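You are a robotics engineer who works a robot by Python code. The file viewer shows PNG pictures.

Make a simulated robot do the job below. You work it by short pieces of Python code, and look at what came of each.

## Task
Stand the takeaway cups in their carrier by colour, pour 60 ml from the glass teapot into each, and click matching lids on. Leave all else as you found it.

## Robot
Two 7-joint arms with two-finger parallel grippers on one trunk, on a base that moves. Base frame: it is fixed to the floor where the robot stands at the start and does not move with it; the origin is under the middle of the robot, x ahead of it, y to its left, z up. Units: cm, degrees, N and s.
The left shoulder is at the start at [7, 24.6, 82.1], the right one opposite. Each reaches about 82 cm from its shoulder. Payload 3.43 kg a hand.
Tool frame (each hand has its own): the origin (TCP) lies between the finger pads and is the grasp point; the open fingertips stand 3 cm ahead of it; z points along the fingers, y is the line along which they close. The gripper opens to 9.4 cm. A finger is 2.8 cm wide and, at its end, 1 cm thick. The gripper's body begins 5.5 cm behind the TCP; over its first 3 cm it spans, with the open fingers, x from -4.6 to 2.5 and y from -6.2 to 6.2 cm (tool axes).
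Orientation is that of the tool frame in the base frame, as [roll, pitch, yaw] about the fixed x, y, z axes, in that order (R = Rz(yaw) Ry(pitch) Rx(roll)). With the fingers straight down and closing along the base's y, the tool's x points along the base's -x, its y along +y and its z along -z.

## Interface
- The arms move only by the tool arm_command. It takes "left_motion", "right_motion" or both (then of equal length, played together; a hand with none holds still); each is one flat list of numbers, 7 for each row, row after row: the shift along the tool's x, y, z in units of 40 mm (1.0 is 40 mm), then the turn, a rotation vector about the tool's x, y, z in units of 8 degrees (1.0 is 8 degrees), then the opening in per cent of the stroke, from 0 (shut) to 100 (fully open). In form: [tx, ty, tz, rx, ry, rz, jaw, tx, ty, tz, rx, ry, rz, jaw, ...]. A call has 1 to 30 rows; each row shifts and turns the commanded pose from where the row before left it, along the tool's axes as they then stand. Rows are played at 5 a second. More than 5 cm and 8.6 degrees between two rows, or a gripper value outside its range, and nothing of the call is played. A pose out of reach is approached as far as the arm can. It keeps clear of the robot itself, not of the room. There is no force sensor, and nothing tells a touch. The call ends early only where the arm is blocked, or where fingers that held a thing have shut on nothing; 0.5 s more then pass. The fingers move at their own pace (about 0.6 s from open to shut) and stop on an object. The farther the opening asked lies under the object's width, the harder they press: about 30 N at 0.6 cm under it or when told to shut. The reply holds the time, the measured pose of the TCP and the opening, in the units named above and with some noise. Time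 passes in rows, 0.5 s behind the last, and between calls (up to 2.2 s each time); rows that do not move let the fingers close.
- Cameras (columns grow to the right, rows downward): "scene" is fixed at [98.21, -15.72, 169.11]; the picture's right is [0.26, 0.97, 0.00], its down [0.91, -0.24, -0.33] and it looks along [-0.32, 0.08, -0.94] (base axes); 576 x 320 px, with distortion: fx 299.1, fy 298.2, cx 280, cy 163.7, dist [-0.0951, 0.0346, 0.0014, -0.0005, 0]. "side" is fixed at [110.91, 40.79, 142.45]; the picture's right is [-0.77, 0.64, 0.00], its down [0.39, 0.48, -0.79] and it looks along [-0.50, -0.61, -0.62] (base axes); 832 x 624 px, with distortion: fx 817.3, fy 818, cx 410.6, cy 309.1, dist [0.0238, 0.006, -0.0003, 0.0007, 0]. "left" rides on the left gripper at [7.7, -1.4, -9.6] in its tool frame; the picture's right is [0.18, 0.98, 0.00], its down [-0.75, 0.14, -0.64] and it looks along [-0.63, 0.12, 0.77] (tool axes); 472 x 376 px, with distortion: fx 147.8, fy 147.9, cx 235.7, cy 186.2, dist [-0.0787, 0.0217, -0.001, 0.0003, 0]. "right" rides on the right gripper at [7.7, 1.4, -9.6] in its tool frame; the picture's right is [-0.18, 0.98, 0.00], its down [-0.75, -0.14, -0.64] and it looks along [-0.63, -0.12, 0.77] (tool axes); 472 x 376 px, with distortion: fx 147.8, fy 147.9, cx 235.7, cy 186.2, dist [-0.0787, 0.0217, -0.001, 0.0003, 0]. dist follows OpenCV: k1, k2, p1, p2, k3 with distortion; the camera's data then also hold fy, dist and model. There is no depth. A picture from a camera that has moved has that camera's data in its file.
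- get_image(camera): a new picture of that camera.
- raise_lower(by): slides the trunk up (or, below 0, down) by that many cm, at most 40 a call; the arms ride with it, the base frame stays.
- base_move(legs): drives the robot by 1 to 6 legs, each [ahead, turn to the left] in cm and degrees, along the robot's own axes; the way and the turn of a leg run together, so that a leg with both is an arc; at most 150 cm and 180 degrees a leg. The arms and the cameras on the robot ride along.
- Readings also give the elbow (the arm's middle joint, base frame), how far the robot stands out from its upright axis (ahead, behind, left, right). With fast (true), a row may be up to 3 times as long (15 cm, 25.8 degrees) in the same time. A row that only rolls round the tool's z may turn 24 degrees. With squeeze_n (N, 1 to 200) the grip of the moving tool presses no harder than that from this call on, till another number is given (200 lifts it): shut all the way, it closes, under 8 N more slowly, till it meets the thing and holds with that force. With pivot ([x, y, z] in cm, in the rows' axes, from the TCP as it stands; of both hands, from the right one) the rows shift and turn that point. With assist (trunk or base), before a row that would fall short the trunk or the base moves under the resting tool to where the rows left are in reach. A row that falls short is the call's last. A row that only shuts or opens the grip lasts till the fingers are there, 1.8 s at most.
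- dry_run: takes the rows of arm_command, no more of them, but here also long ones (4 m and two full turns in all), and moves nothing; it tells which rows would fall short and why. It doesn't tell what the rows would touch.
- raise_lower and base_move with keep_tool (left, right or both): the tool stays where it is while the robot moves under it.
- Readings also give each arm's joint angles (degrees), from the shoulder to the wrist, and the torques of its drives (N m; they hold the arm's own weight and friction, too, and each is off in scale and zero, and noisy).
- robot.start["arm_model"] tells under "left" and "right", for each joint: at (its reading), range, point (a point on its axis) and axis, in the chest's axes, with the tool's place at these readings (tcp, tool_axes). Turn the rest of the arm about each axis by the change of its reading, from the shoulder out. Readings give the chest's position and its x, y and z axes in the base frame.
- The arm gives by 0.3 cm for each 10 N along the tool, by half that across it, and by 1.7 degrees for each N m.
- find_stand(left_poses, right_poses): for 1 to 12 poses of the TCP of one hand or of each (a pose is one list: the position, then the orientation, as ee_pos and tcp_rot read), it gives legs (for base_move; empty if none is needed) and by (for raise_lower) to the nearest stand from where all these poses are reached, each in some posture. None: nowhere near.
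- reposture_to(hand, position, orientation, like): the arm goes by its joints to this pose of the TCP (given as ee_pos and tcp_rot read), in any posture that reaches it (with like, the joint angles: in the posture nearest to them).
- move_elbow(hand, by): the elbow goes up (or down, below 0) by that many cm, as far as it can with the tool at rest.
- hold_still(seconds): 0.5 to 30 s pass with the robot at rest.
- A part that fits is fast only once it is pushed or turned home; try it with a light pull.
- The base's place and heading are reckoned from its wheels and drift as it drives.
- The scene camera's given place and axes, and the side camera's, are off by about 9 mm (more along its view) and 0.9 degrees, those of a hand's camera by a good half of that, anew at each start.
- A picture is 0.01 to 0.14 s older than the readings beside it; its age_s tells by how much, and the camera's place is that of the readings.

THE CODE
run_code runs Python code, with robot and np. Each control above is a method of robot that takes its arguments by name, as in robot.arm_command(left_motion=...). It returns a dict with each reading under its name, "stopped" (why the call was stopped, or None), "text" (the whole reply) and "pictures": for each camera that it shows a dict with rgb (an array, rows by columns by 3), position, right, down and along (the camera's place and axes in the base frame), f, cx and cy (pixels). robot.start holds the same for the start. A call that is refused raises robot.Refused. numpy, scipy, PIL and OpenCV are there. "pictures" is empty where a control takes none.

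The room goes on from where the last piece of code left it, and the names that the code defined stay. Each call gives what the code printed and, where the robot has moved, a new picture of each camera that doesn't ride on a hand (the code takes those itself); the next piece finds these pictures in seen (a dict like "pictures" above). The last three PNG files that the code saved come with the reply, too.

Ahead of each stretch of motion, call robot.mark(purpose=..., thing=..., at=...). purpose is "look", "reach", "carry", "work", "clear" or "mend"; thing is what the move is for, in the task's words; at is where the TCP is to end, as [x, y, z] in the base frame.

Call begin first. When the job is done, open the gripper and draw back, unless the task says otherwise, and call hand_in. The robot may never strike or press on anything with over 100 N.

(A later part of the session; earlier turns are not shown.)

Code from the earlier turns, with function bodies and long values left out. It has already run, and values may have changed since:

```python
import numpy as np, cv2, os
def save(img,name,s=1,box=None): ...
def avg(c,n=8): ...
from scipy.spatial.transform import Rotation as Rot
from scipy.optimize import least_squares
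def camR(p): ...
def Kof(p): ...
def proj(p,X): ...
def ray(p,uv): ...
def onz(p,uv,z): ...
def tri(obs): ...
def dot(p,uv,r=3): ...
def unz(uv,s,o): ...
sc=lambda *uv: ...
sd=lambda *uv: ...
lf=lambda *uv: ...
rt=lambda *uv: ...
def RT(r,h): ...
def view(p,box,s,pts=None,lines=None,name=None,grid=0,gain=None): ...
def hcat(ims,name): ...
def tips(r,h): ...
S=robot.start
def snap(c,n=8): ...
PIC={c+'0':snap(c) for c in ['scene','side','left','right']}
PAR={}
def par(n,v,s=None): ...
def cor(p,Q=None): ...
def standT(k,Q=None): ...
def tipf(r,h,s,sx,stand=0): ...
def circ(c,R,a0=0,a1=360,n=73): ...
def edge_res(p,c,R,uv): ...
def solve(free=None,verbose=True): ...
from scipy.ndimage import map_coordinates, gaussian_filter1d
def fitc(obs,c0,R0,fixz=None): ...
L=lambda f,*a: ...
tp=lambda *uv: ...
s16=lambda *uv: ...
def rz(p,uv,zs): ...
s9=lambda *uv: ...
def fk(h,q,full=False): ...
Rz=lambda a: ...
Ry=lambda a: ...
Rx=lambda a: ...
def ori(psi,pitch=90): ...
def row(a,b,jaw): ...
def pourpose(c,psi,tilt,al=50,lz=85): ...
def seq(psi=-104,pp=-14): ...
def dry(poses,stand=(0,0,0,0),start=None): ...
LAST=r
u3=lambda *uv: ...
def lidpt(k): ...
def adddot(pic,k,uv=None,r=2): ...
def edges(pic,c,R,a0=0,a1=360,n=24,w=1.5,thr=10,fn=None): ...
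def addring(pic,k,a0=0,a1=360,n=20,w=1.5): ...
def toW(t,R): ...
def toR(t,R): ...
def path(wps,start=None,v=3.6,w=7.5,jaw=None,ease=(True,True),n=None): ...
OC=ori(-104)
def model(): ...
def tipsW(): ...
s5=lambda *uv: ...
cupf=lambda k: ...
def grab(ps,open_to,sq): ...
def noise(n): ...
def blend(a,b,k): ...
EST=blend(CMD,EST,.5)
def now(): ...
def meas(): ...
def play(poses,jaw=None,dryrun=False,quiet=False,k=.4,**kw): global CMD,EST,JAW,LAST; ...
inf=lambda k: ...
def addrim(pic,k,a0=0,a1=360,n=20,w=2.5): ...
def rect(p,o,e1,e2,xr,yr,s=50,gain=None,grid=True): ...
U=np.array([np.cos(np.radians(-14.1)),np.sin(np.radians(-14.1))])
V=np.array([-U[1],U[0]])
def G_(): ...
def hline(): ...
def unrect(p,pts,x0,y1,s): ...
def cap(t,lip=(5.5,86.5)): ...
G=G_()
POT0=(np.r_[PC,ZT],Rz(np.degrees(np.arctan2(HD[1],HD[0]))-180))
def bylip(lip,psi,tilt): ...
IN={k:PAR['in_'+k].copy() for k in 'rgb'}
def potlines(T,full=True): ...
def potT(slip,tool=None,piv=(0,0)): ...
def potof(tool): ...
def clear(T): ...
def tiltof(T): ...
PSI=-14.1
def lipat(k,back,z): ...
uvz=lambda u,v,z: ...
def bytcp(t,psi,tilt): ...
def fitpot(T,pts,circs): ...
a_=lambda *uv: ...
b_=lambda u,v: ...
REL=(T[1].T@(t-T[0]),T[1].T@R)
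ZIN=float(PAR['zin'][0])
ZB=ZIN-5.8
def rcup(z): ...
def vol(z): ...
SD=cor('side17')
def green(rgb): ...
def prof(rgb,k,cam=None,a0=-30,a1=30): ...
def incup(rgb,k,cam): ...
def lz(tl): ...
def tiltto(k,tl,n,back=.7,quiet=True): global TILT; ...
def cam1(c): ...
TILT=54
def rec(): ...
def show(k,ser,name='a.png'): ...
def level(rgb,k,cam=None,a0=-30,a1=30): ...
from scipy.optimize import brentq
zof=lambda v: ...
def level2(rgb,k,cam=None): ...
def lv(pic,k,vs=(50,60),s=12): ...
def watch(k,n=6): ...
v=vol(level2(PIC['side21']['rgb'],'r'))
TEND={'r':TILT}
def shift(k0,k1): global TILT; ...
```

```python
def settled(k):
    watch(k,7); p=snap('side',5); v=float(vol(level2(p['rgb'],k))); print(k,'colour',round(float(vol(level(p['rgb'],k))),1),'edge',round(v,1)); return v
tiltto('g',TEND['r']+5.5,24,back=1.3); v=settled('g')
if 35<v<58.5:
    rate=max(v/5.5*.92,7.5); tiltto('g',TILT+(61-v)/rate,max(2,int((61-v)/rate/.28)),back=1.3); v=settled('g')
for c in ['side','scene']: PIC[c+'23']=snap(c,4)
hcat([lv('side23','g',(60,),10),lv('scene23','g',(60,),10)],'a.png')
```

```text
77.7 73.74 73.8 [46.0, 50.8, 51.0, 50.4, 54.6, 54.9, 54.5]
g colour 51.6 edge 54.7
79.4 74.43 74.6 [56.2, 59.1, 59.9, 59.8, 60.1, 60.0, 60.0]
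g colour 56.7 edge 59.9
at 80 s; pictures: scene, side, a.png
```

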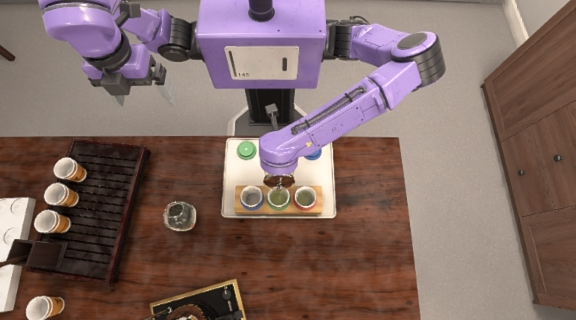

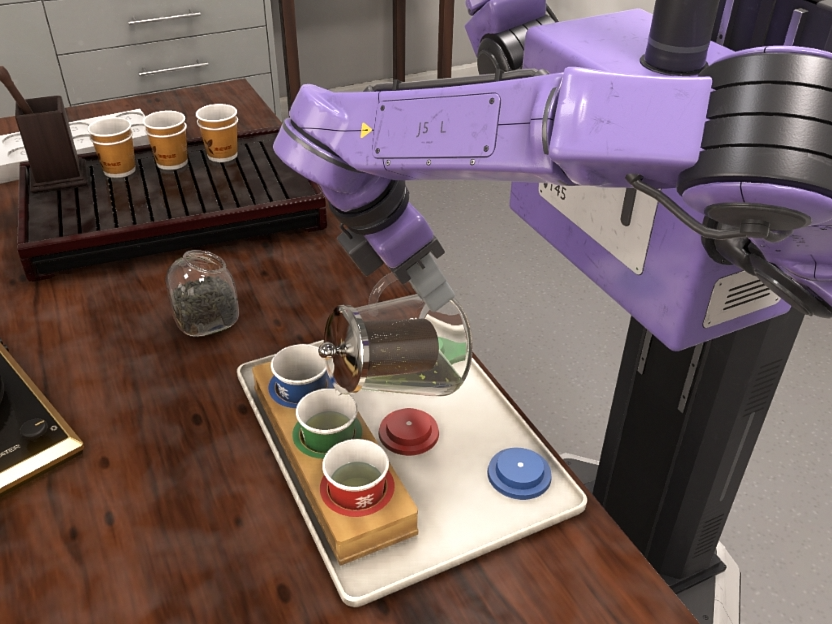

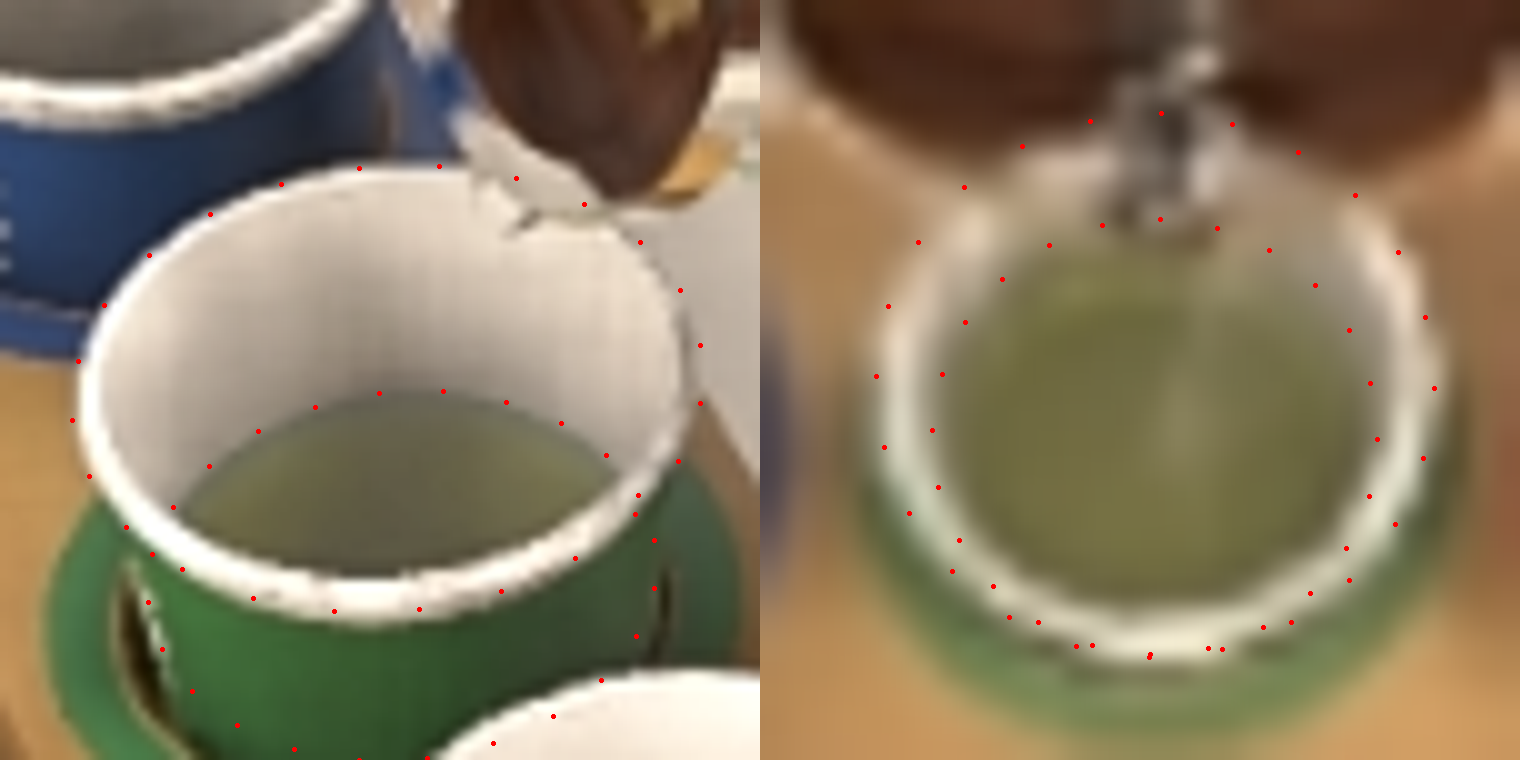

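```python
TEND['g']=TILT
robot.mark(purpose='work',thing='pour 60 ml from the glass teapot into the blue cup',at=[*map(float,bylip(lipat('b',1.3,84.4),PSI,81.5)[0])])
shift('g','b'); rec()
d=play([bylip(lipat('b',1.3,84.4),PSI,a) for a in (76,80,84)],dryrun=True); print(d); assert 'every row' in d and not LAST['stopped']
assert np.linalg.norm(meas()[0]-now()[0])<.5
tiltto('b',TEND['g']+6.4,26,back=1.2); v=settled('b')
if 35<v<59:
    rate=max(v/6.4*.85,6); tiltto('b',TILT+(61-v)/rate,max(2,int((61-v)/rate/.28)),back=1.2); v=settled('b')
for c in ['side','scene','left']: PIC[c+'24']=snap(c,4)
hcat([lv('side24','b',(60,),10),lv('scene24','b',(60,),10)],'a.png')
view(cor('side24'),(260,250,470,520),4,lines=potlines(potof(now())),name='b.png')
```

```text
16 [1.9 4.7 3.8 5.8] every row is in reach
t 83.9 rows 16 at [ 65.5  -15.88  95.91] err [0.06 0.06 0.13] [-0.2  -0.08 -0.38] gap 1.21 q [131.1, 7.8, 62.1, 92.5, 7.8, -100.5, 93.5] tq [14.27, 4.14, 8.04, -5.59, 0.53, 0.15, -0.08]
every row is in reach
89.4 80.83 80.5 [40.5, 44.5, 43.9, 42.9, 50.0, 50.4, 50.2]
b colour 46.6 edge 50.1
92.0 82.47 82.5 [60.5, 62.1, 62.0, 62.4, 62.5, 62.3, 62.5]
b colour 59.2 edge 62.4
at 92 s; pictures: scene, side, a.png, b.png
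```

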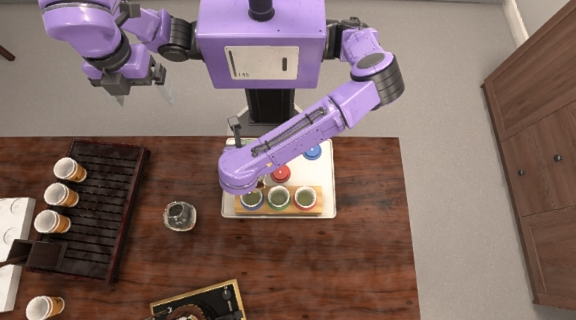

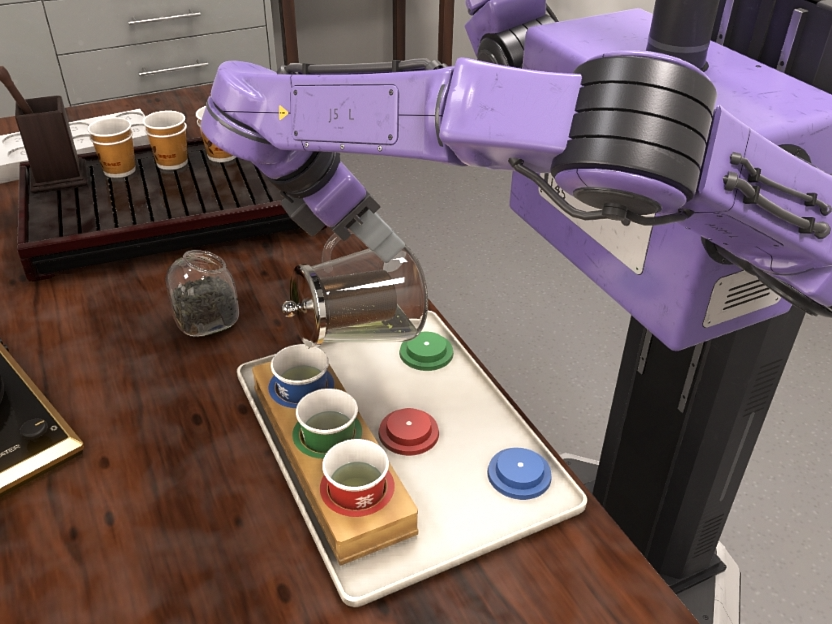

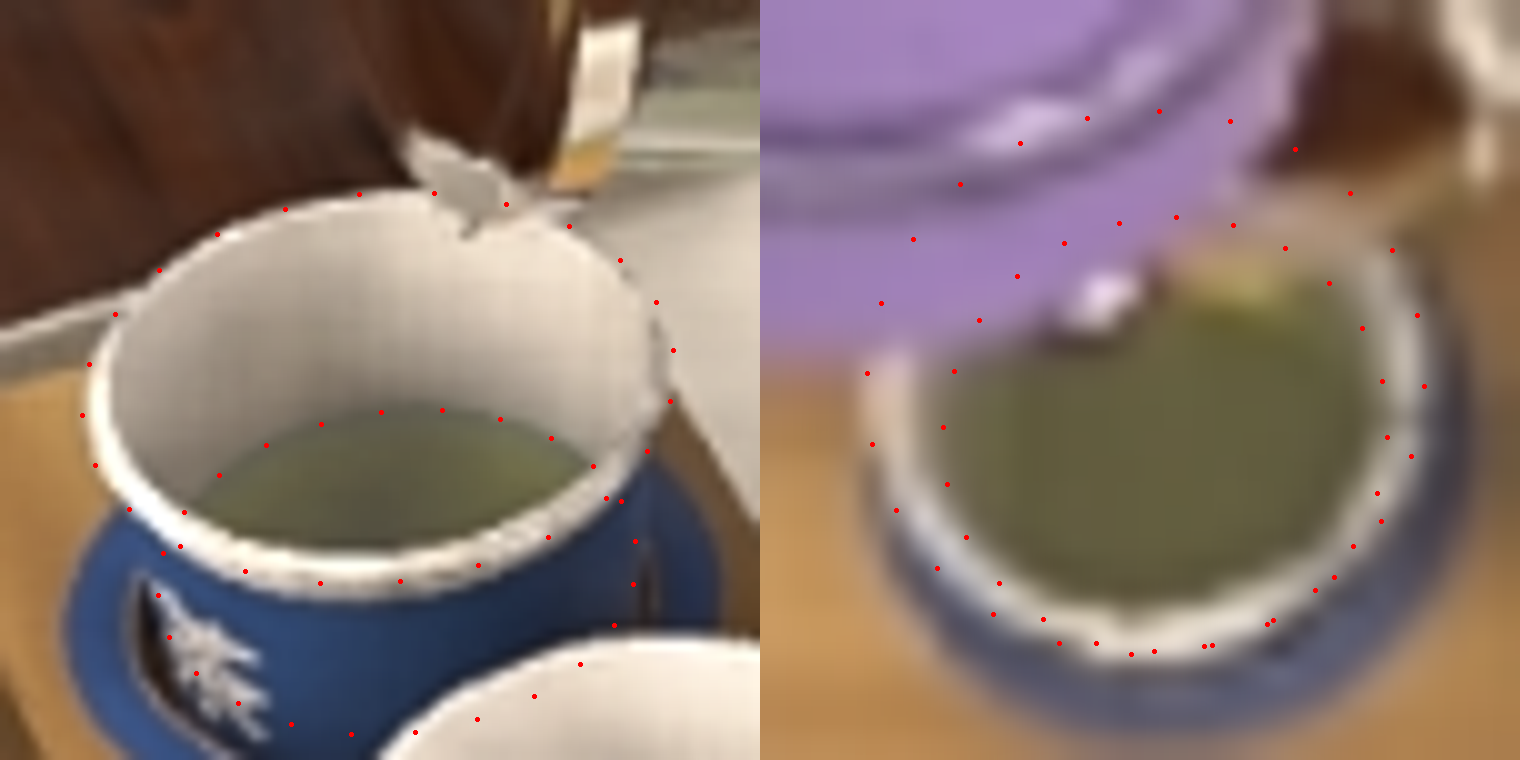

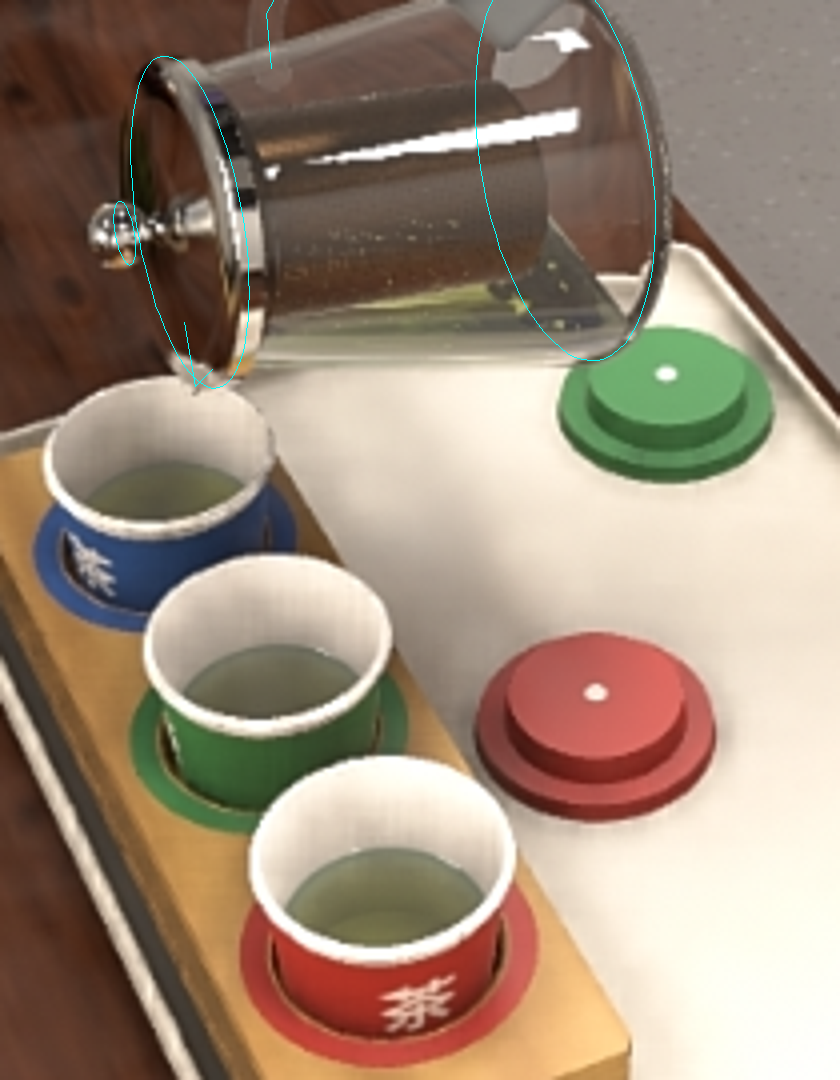

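```python
def bypot(T): return (T[0]+T[1]@REL[0],T[1]@REL[1])
home=bypot((POT0[0],POT0[1]@Ry(-.7))); print(home[0],G[0])
robot.mark(purpose='carry',thing='glass teapot',at=[*map(float,home[0])])
ps=path([bylip(lipat('b',1.3,85.5),PSI,70),bytcp(uvz(64.5,7,97.5),-17,45),bytcp(uvz(69,19.5,97.5),-35,22),bytcp(uvz(81,25,95.5),-66,8),bytcp(uvz(94,24,90),-97,1),(home[0]+[0,0,4.5],home[1]),(home[0]+[0,0,1.5],home[1])],v=3,w=6.8)
cl=np.array([clear(potof(p)) for p in ps]); print(len(ps),cl[:,0],cl.min(0),[round(tiltof(potof(p))) for p in ps]); d=play(ps[:30],dryrun=True); print(d)
assert 'every row' in d and cl.min(0)[:3].min()>1.8
if len(ps)>30:
    ps=path([bylip(lipat('b',1.3,85.5),PSI,70),bytcp(uvz(64.5,7,97.5),-17,45),bytcp(uvz(69,19.5,97.5),-35,22),bytcp(uvz(81,25,95.5),-66,8),bytcp(uvz(94,24,90),-97,1),(home[0]+[0,0,4.5],home[1]),(home[0]+[0,0,1.5],home[1])],v=3,w=6.8,n=30)
play(ps)
for c in ['left','side','scene']: PIC[c+'25']=snap(c)
T=potof(now())
hcat([view(cor('side25'),(70,405,230,530),6,lines=potlines(T)),view(cor('scene25'),(270,235,340,290),10,lines=potlines(T))],'a.png')
view(cor('left25'),(170,120,300,230),8,lines=potlines(T)+[circ([0,0,.4],5.45)@T[1].T+T[0]],name='b.png',gain=(0,200))
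```

```text
[100.21   -2.349  80.154] [100.063  -1.934  80.15 ]
27 [1.9 2.2 3.1 3.6 4.4 4.8 4.5 4.  4.1 4.3 4.9 5.4 5.7 6.  6.3 6.5 6.4 6.2 6.1 6.3 6.8 7.6 8.6 9.6 9.9 9.9 9.9] [1.9 5.2 5.5 1.5] [80, 75, 69, 62, 56, 49, 43, 37, 32, 28, 24, 20, 18, 15, 12, 10, 8, 6, 4, 3, 2, 1, 0, 1, 1, 1, 1]
every row is in reach
t 98.5 rows 27 at [100.2   -2.46  81.63] err [-0.01 -0.11 -0.02] [-0.09 -0.36  0.03] gap 1.21 q [89.0, 28.5, 71.1, 41.9, -2.2, -86.3, -66.9] tq [21.8, 0.46, 8.61, -1.29, 1.63, 0.59, -0.09]
at 99 s; pictures: scene, side, a.png, b.png
```

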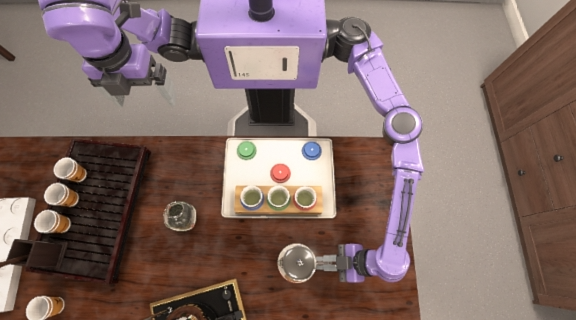

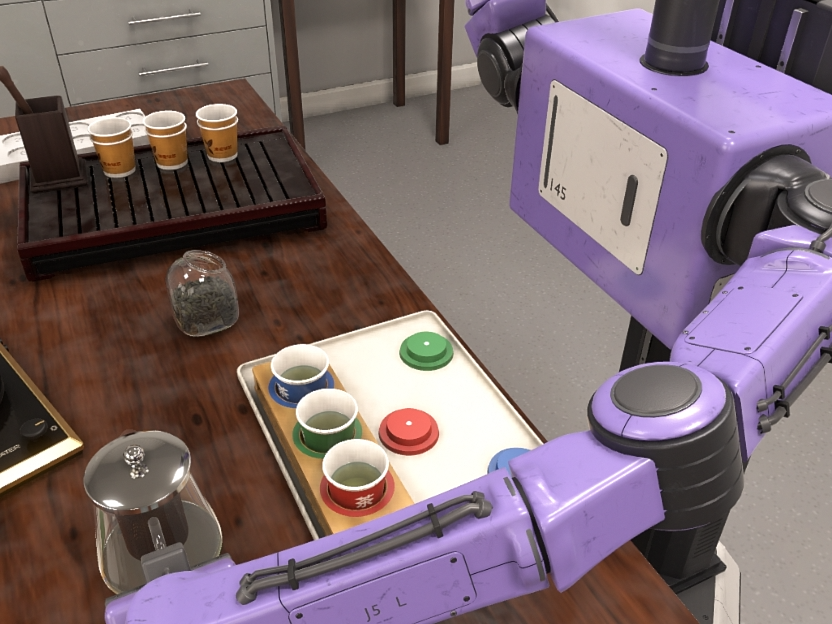

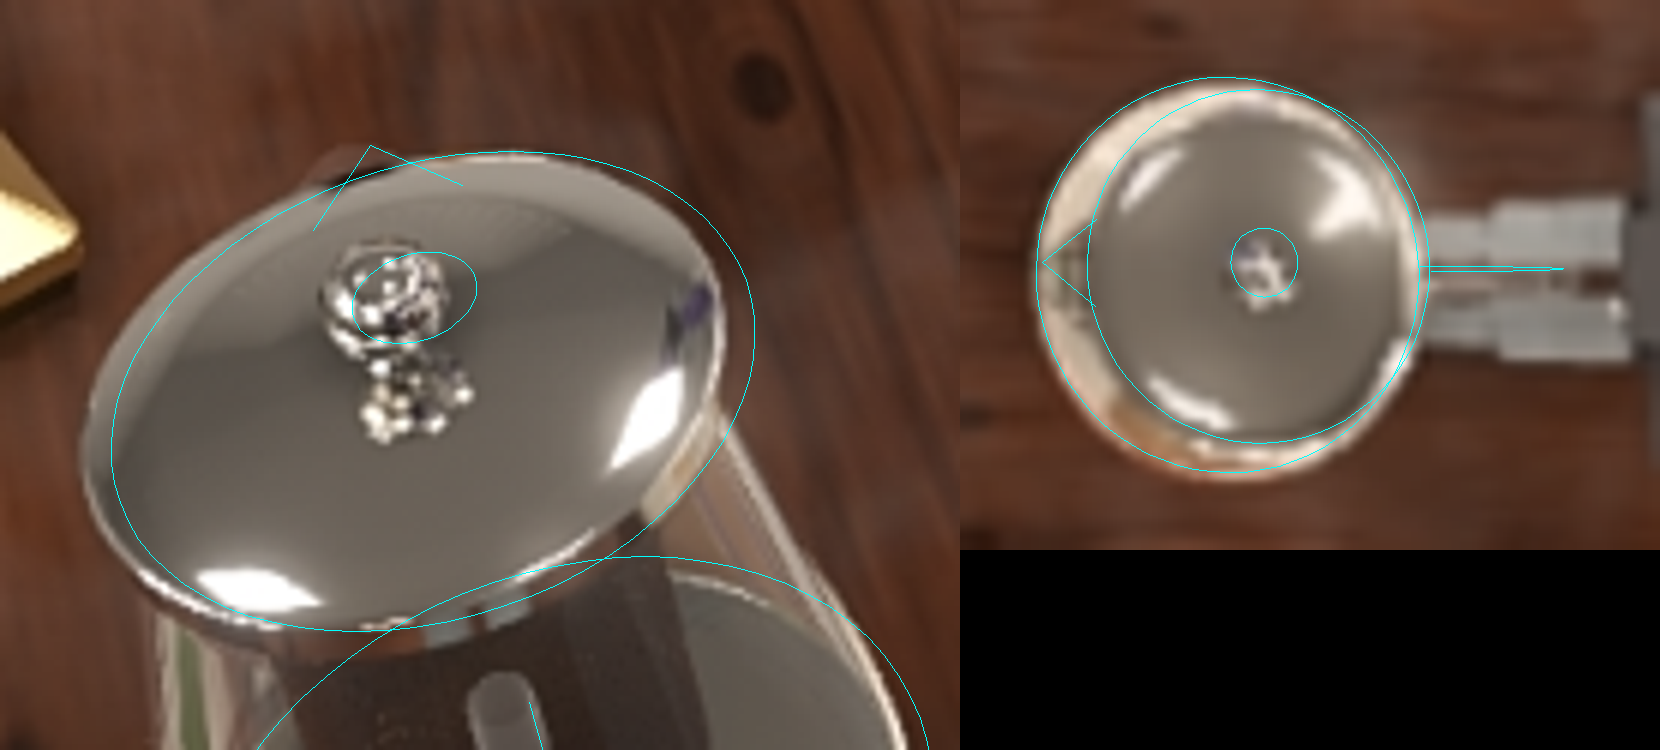

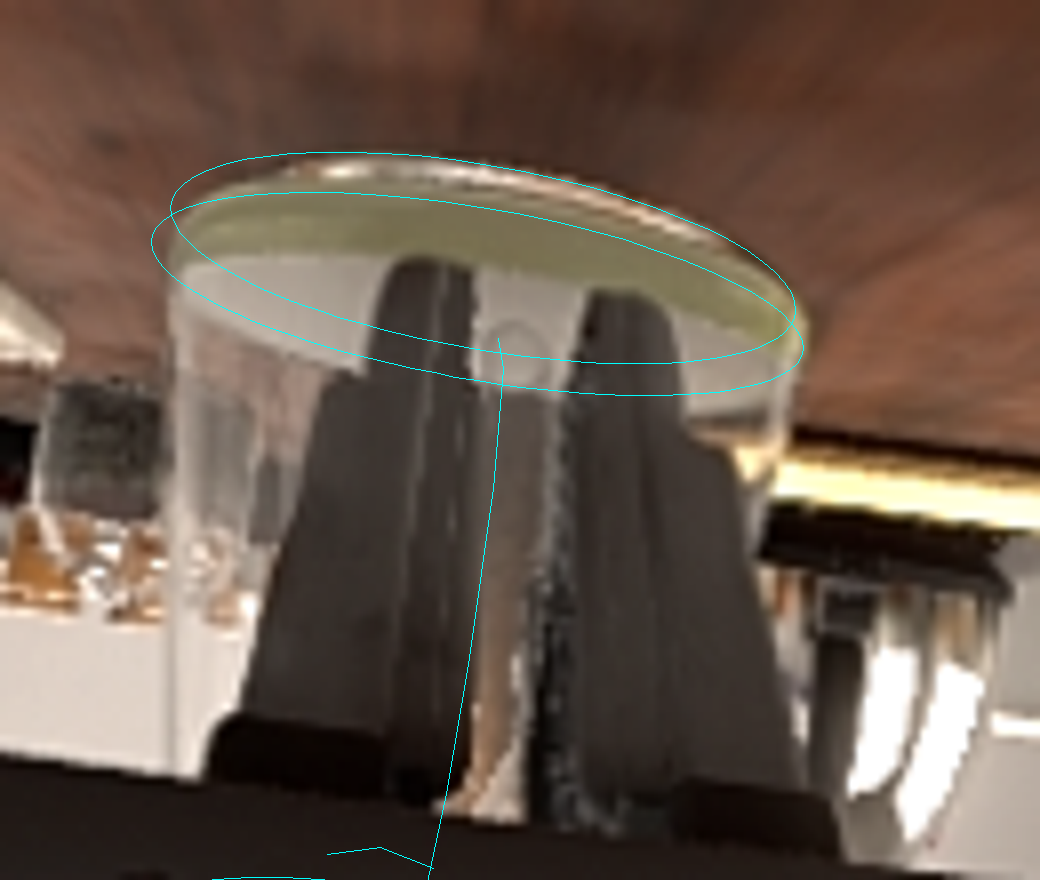

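```python
dn=(home[0]+np.r_[-.25*U,-.08],ori(-104.5,43.3))
ps=path([dn],v=.5); r=play(ps+[ps[-1]]*2,jaw=[0]*(len(ps)+1)+[40]); assert not r['stopped']
PIC['side26']=snap('side',4)
robot.mark(purpose='clear',thing='glass teapot',at=[*map(float,dn[0]-7*dn[1][:,2])])
LID={k:PAR['lid_'+k].copy() for k in 'rgb'}
ps=path([(dn[0]-6.5*dn[1][:,2],dn[1]),(uvz(91,29,90),ori(-104,58)),(uvz(72,24,89.5),ori(-104,84)),(np.r_[LID['b'],84.5],OC),(np.r_[LID['b'],81.5],OC)],v=3.4)
d=play(ps,dryrun=True); print(d,len(ps)); assert 'every row' in d
robot.mark(purpose='reach',thing='blue lid',at=[*map(float,LID['b']),79.0])
play(ps,jaw=[40]*4+list(np.linspace(40,72,len(ps)-8))+[72]*4,k=.6)
for c in ['left','side','scene']: PIC[c+'27']=snap(c)
def lidlines(c,zt,dz=(0,1.0,1.6)): return [circ(np.r_[c,zt-dz[0]],2.47),circ(np.r_[c,zt-dz[1]],3.42),circ(np.r_[c,zt-dz[2]],3.42)]
view(cor('left27'),(170,100,300,200),9,lines=lidlines(LID['b'],76.87),name='a.png')
hcat([view(cor('side27'),(455,390,585,510),6,tipsW(),lines=lidlines(LID['b'],76.87)),view(cor('side27'),(70,425,250,624),3.6,lines=potlines(POT0))],'b.png')
```

```text
t 100.6 rows 8 at [99.83 -2.18 80.08] err [-0.13  0.11  0.01] [-0.27  0.14  0.33] gap 3.73 q [87.2, 28.9, 72.1, 42.5, -3.7, -84.7, -68.3] tq [18.73, 0.33, 6.81, -1.42, 0.78, 0.11, -0.09]
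left hand would fall short: row 16 (row 16: joint 4 at its end (1 is at the shoulder); short by 2.3 cm and 0.0 degrees; the last pose is in reach with the trunk moved by 5.0 cm; with assist the robot looks for a place from which the rows are in reach) 18
Traceback (most recent call last):
  File "code38", line 8, in <module>
    d=play(ps,dryrun=True); print(d,len(ps)); assert 'every row' in d
                                                     ^^^^^^^^^^^^^^^^
AssertionError
at 101 s; pictures: scene, side
```

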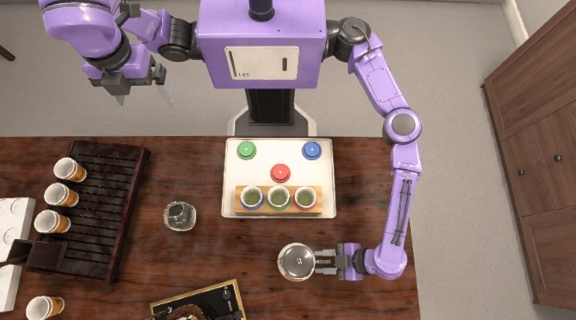

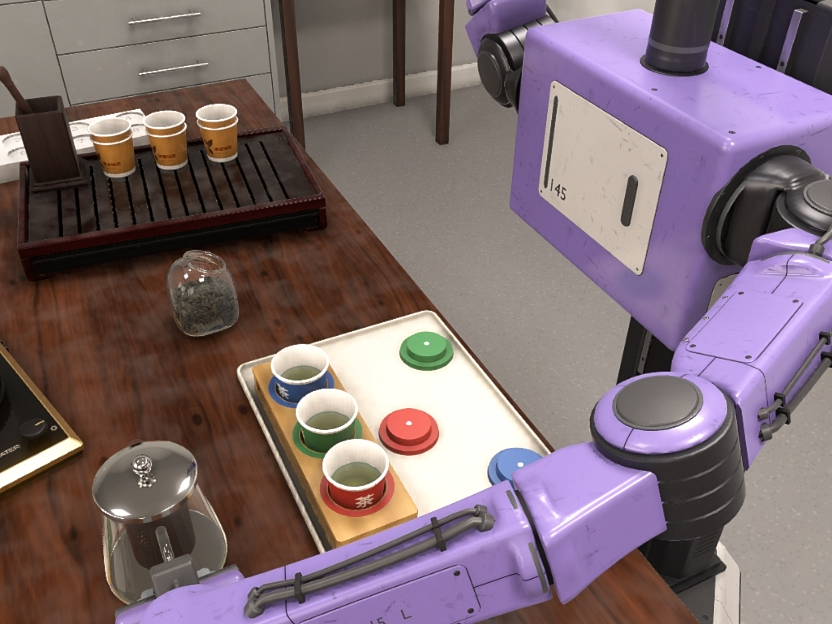

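```python
robot.mark(purpose='clear',thing='glass teapot',at=[*map(float,dn[0]-6*dn[1][:,2])])
play(path([(dn[0]-6*dn[1][:,2],dn[1])],v=2.5))
robot.mark(purpose='reach',thing='blue lid',at=[*map(float,LID['b']),79.0])
LAST=robot.raise_lower(by=10); print(LAST['stopped'],LAST['chest position']); EST=blend((EST[0]+[0,0,10],EST[1]),RT(LAST,'left'),.6)
ps=path([(uvz(72,23,90),ori(-104,82)),(np.r_[LID['b'],84.2],OC),(np.r_[LID['b'],81.5],OC)],v=3.4)
d=play(ps+[(np.r_[LID['b'],78.8],OC)],dryrun=True); print(d,len(ps)); assert 'every row' in d
play(ps,jaw=list(np.linspace(40,72,len(ps)-4))+[72]*4,k=.6)
for c in ['left','side','scene']: PIC[c+'27']=snap(c)
def lidlines(c,zt,dz=(0,1.0,1.6)): return [circ(np.r_[c,zt-dz[0]],2.47),circ(np.r_[c,zt-dz[1]],3.42),circ(np.r_[c,zt-dz[2]],3.42)]
view(cor('left27'),(170,100,300,200),9,lines=lidlines(LID['b'],76.87),name='a.png')
hcat([view(cor('side27'),(455,390,585,510),6,tipsW(),lines=lidlines(LID['b'],76.87)),view(cor('side27'),(70,425,250,624),3.6,lines=potlines(POT0))],'b.png')
```

```text
t 102.2 rows 5 at [101.13   2.    84.19] err [0.07 0.06 0.  ] [-0.24  0.27 -0.22] gap 3.73 q [90.7, 31.7, 72.4, 39.7, 0.0, -94.2, -65.4] tq [18.83, 0.22, 6.14, -1.71, 0.79, 0.18, -0.11]
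None [31.33, -3.92, 113.2]
every row is in reach 15
t 107.5 rows 15 at [64.18  3.85 81.32] err [-0.03 -0.08 -0.18] [0.02 0.1  0.  ] gap 6.73 q [114.3, 41.7, 39.1, 139.2, -87.1, -63.7, 21.2] tq [9.92, -1.26, 6.13, 1.42, -0.18, 0.05, -0.08]
at 108 s; pictures: scene, side, a.png, b.png
```

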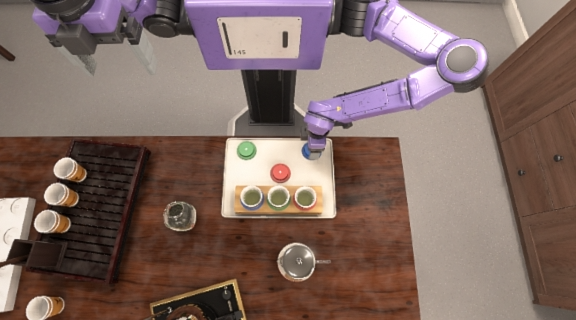

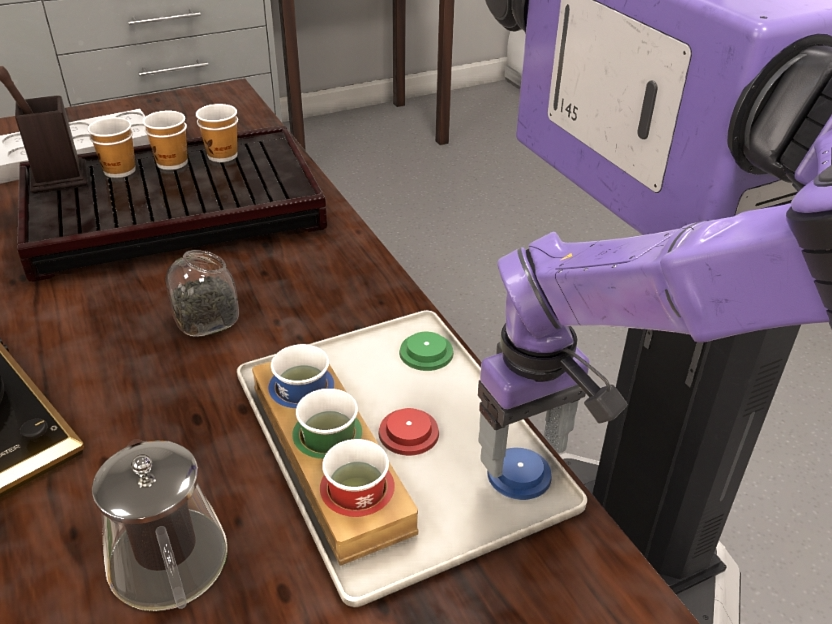

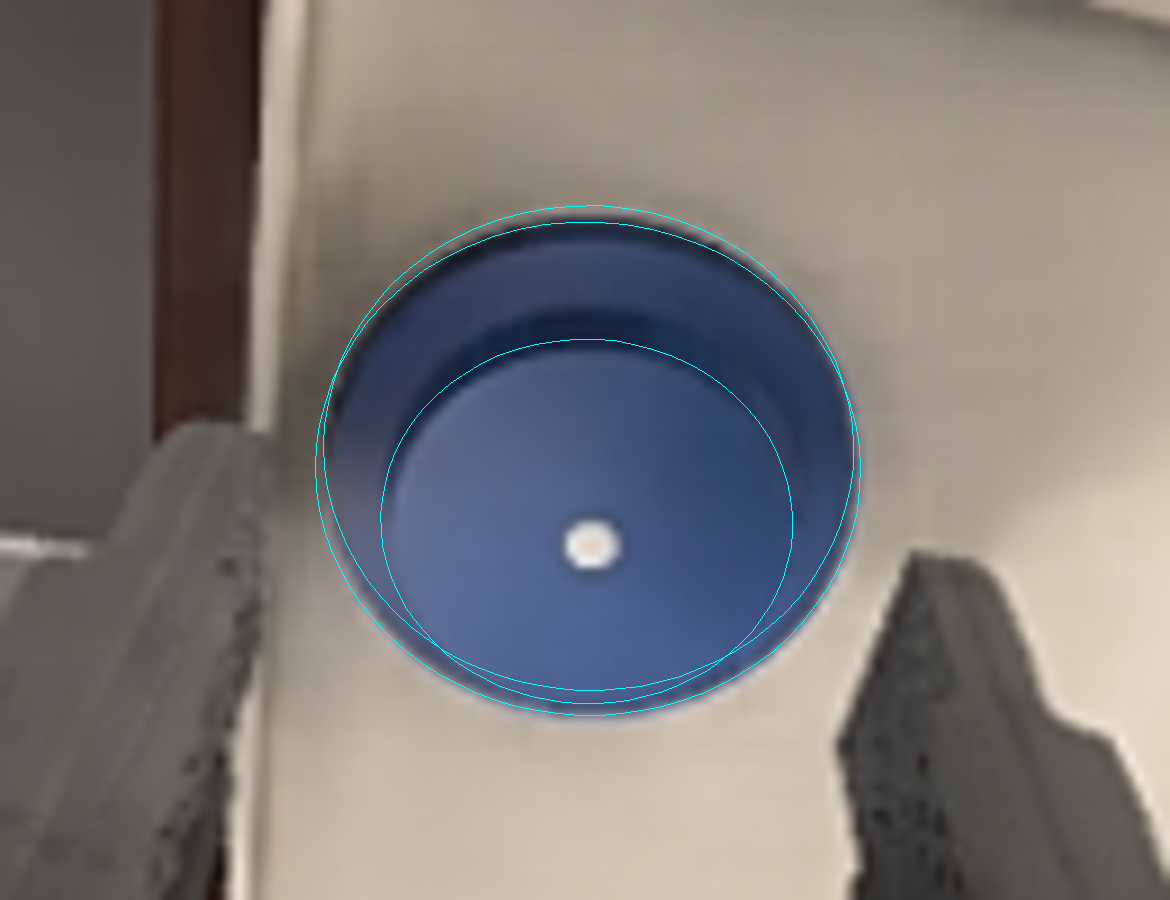

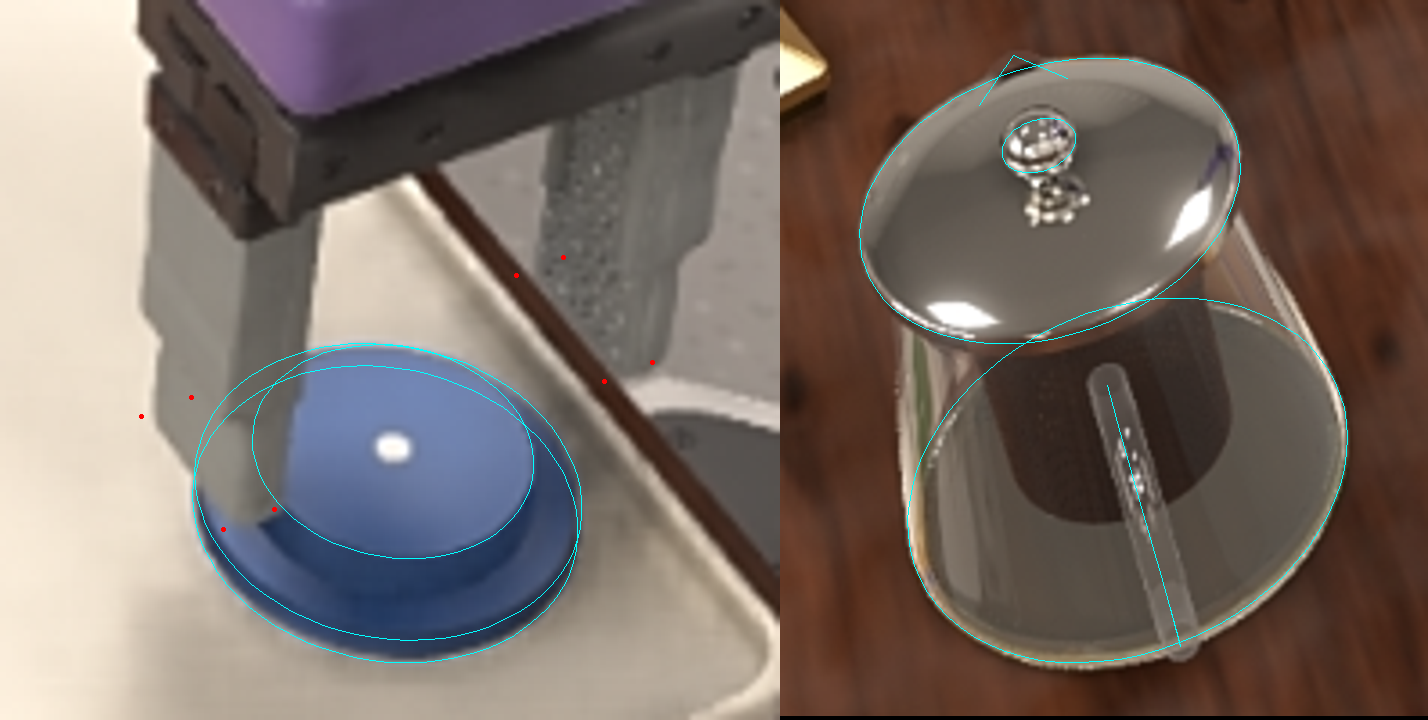

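```python
# hand camera in the tool frame
Rn=Rot.from_matrix([camR(PIC['left0'])@RT(S,'left')[1],camR(PIC['left27'])@EST[1],camR({'right':[.18,.98,0],'down':[-.75,.14,-.64],'along':[-.63,.12,.77]})]).mean().as_matrix()
Rtc=Rot.from_rotvec(np.radians(PAR['c_left'][3:])).as_matrix()@Rn
z9=lambda *uv:unz(uv,9,(170,100))
FT=[((1.31,-4.685,3),unz((360,125),8,(140,130))),((-1.31,-4.685,3),unz((366,325),8,(140,130))),((1.31,4.685,3),unz((232,150),8,(255,145))),((-1.31,4.685,3),unz((157,318),8,(255,145))),((1.31,-3.365,3),z9(270,432)),((1.31,3.365,3),z9(913,551)),((-1.31,3.365,3),z9(838,745))]
def handcam(tool,pic='left0',ptc=None):
    q=dict(PIC[pic]); q['position']=tool[0]+tool[1]@(PTC if ptc is None else ptc); q['right'],q['down'],q['along']=Rtc@tool[1].T; return q
I0=(np.zeros(3),np.eye(3)); p0=np.array([7.7,-1.4,-9.6])+PAR['c_left'][:3]@Rn
r_=least_squares(lambda x:np.concatenate([(proj(handcam(I0,ptc=x),X)[0]-uv)/.5 for X,uv in FT]+[(x-p0)/.1]),p0); PTC=r_.x; print(p0,PTC,np.round(r_.fun,1))
def locate(obsH,obsS,gap=None,prior=(.25,.25,.12)):
    t0,R0=now(); g=(gap or LAST['left_finger_gap'])/2
    def mk(x): return t0+x[:3],Rot.from_rotvec(np.radians(x[3:])).as_matrix()@R0
    def res(x):
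        t,R=mk(x); o=[x/np.r_[prior,.15,.15,.15]]; c=handcam((t,R))
        for ob in obsH: o.append((proj(c,ob[0])[0]-ob[1])/.3 if len(ob)==2 else edge_res(c,*ob)/.6)
        for (s,sx),uv in obsS: o.append((proj(SD,t+R@[sx*1.31,s*g,3])[0]-uv)/.8)
        return np.concatenate(o)
    r=least_squares(res,np.zeros(6),loss='soft_l1'); print('hand offset u,v,z',np.round([r.x[:2]@U,r.x[:2]@V,r.x[2]],2),'rot',np.round(r.x[3:],2),'rms',np.round(np.std(r.fun),2)); return mk(r.x)
def dots(pic,ks,r=5):
    o=[]
    for k in ks:
        X=np.r_[LID[k],PAR['zl']]; uv=proj(handcam(now()),X)[0]; o.append((X,dot(PIC[pic],dot(PIC[pic],uv,r+2),r)))
    return o
z6=lambda *uv:unz(uv,6,(455,390))
H=locate(dots('left27','b',6)+dots('left27','r',3),[((1,1),z6(286,505)),((-1,1),z6(615,378)),((-1,-1),z6(534,276))]); print(H[0],now()[0])
# lid profile from many views
zb9=lambda *uv:unz(uv,9,(410,435)); zg=lambda u,v:unz((u-750,v),11,(150,80)); sg=lambda *uv:unz(uv,5,(280,220))
def fitrz(obs,R,z): 
    r=least_squares(lambda x:np.concatenate([edge_res(cam,np.r_[LID[k],x[1]],x[0],np.array(uv)) for cam,k,uv in obs]),[R,z]); return np.round(r.x,2),np.round(np.std(r.fun),2)
HCm=handcam(H)
print('top',fitrz([(SD,'b',L(zb9,(790,255),(860,385),(1020,432),(1150,395),(1205,300),(960,113))),(HCm,'b',L(z9,(590,348),(470,388),(397,500)))],2.47,76.8))
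print('knob base',fitrz([(SD,'b',L(zb9,(775,310),(850,440),(1010,490),(1150,448),(1203,350))),(HCm,'b',L(z9,(590,308),(470,348)))],2.47,75.9))
print('flange top',fitrz([(SD,'b',L(zb9,(735,405),(850,510),(1020,543),(1200,490),(1272,360),(1240,240))),(HCm,'b',L(z9,(590,238),(430,295),(325,470),(590,720),(862,480)))],3.4,75.9))
print('flange bottom',fitrz([(SD,'b',L(zb9,(730,440),(850,548),(1020,583),(1200,527),(1268,420))),(HCm,'b',L(z9,(590,216),(430,275),(750,275)))],3.4,75.3))
```

```text
[ 7.828 -1.257 -9.589] [ 7.693 -1.224 -9.354] [ 1.   0.7  0.3 -1.4 -0.1  0.1 -0.4 -0.7  0.3  1.  -0.6  0.3 -0.7 -0.6 -1.3  0.3  2.3]
hand offset u,v,z [-0.08  0.32  0.28] rot [-0.11 -0.04  0.08] rms 3.15
[64.198  4.215 81.669] [64.196  3.885 81.392]
top (array([ 2.39, 76.84]), np.float64(0.7))
knob base (array([ 2.5 , 75.92]), np.float64(0.37))
flange top (array([ 3.35, 76.01]), np.float64(0.75))
flange bottom (array([ 3.32, 75.25]), np.float64(0.49))
at 108 s; pictures: none, as the robot has not moved
```

```python
print(dots('left27','b',6),dots('left27','r',3))
H=locate(dots('left27','b',6),[((1,1),z6(286,505)),((-1,1),z6(615,378)),((-1,-1),z6(534,276))]); print(H[0],now()[0])
HCm=handcam(H,'left27')
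print('top',fitrz([(SD,'b',L(zb9,(790,255),(860,385),(1020,432),(1150,395),(1205,300),(960,113))),(HCm,'b',L(z9,(590,348),(470,388),(397,500)))],2.47,76.8))
print('knob base',fitrz([(SD,'b',L(zb9,(775,310),(850,440),(1010,490),(1150,448),(1203,350))),(HCm,'b',L(z9,(590,308),(470,348)))],2.47,75.9))
print('flange top',fitrz([(SD,'b',L(zb9,(735,405),(850,510),(1020,543),(1200,490),(1272,360),(1240,240))),(HCm,'b',L(z9,(590,238),(430,295),(325,470),(590,720),(862,480)))],3.4,75.9))
print('flange bottom',fitrz([(SD,'b',L(zb9,(730,440),(850,548),(1020,583),(1200,527),(1268,420))),(HCm,'b',L(z9,(590,216),(430,275),(750,275)))],3.4,75.3))
view(HCm,(0,0,472,260),3,lines=model()[:3]+lidlines(LID['b'],76.85)+lidlines(LID['r'],76.85)+[circ(np.r_[IN['r'],ZIN],3.27)],pts=np.array([np.r_[PAR[n],PAR['zc']] for n in('c3','c4')]),name='a.png')
```

```text
[(array([64.217,  3.936, 76.913]), array([235.183, 160.137]))] [(array([69.446, -8.254, 76.913]), array([267.162, 223.85 ]))]
hand offset u,v,z [-0.16  0.17  0.03] rot [0.01 0.   0.  ] rms 0.38
[64.082  4.093 81.425] [64.196  3.885 81.392]
top (array([ 2.41, 76.85]), np.float64(0.51))
knob base (array([ 2.5 , 75.92]), np.float64(0.29))
flange top (array([ 3.32, 75.98]), np.float64(0.53))
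flange bottom (array([ 3.29, 75.21]), np.float64(0.57))
at 108 s; pictures: a.png
```

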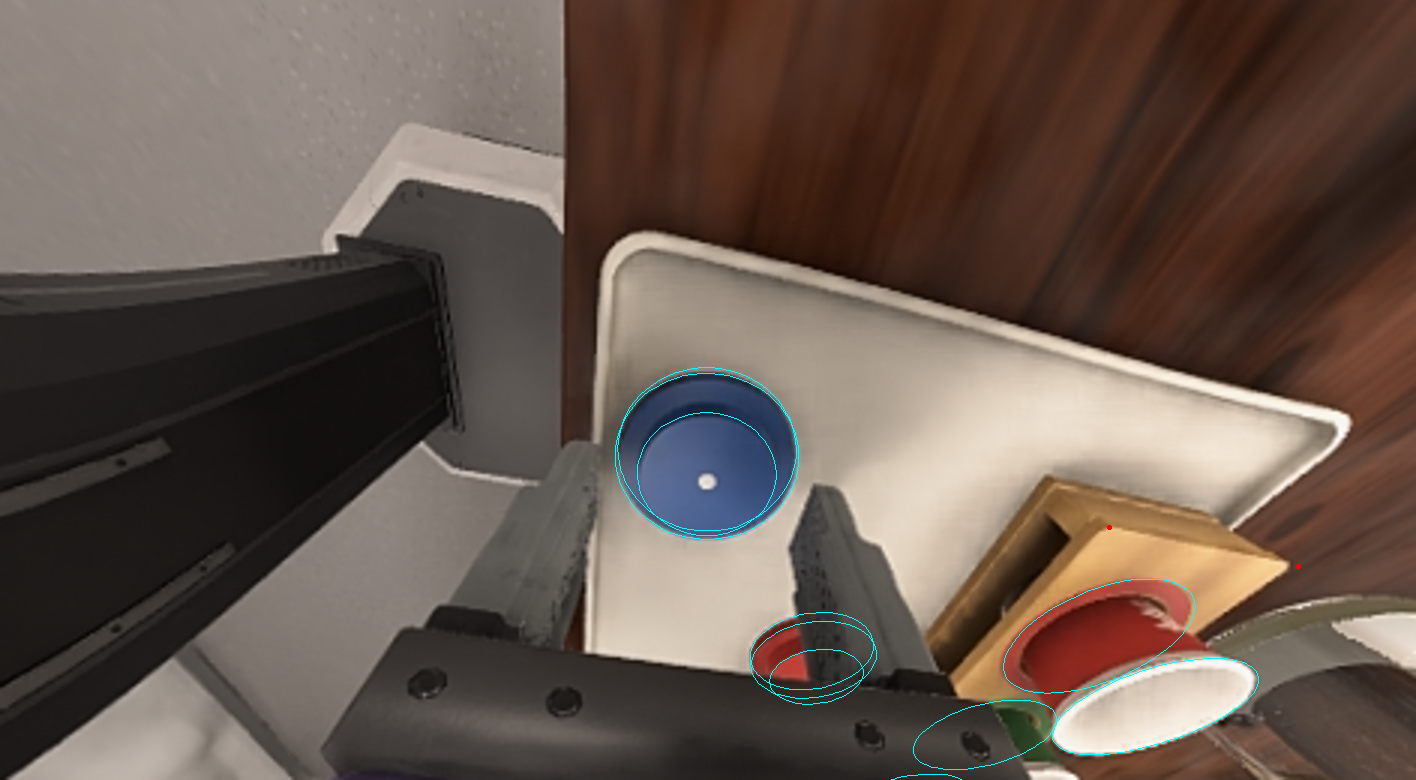

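```python
off=H[0]-now()[0]; ZL=79.05
ps=path([(np.r_[LID['b'],ZL]-off,OC)],v=1.2); r=grab(ps,66,20)
for c in ['left','side']: PIC[c+'28']=snap(c)
if 4.3<r['left_finger_gap']<5.3 and not r['stopped']:
    robot.mark(purpose='carry',thing='blue lid',at=[*map(float,IN['b']),86])
    a,b=LID['b'],IN['b']
    ps=path([(np.r_[a,82],OC),(np.r_[a*.6+b*.4-1.5*U,87.5],OC),(np.r_[a*.15+b*.85-U,88.6],OC),(np.r_[b,87.1],OC)],v=3.2); d=play(ps,dryrun=True); print(d); assert 'every row' in d
    play(ps,k=.5)
for c in ['left','side']: PIC[c+'29']=snap(c)
hcat([view(handcam(I0,'left28'),(180,110,295,210),6.5,pts=[[0,0,2.15]],lines=[circ([0,0,3.1],3.33)]),view(handcam(now(),'left29'),(180,110,295,210),6.5,pts=[now()[0]+now()[1]@[0,0,2.15]],lines=[circ(np.r_[IN['b'],ZIN],3.27)]+model()[:3])],'a.png')
view(cor('side29'),(245,300,365,420),8,tipsW(),lines=lidlines(now()[0][:2],now()[0][2]-2.2),name='b.png')
```

```text
t 109.7 rows 6 at [64.2   3.73 79.47] err [-0.13  0.    0.45] [0.05 0.19 0.  ] gap 4.92 q [110.0, 40.3, 39.1, 136.7, -90.9, -62.6, 22.2] tq [9.4, -1.03, 3.78, 1.05, -0.52, -0.29, -0.13]
every row is in reach
t 112.8 rows 13 at [ 76.3  -18.71  87.  ] err [-0.04  0.22 -0.1 ] [-0.1  -0.39 -0.1 ] gap 4.92 q [105.7, 5.6, 60.9, 86.9, -50.1, -76.0, 4.4] tq [14.77, 2.05, 7.94, -2.28, -0.15, 0.03, -0.1]
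at 113 s; pictures: scene, side, a.png, b.png
```

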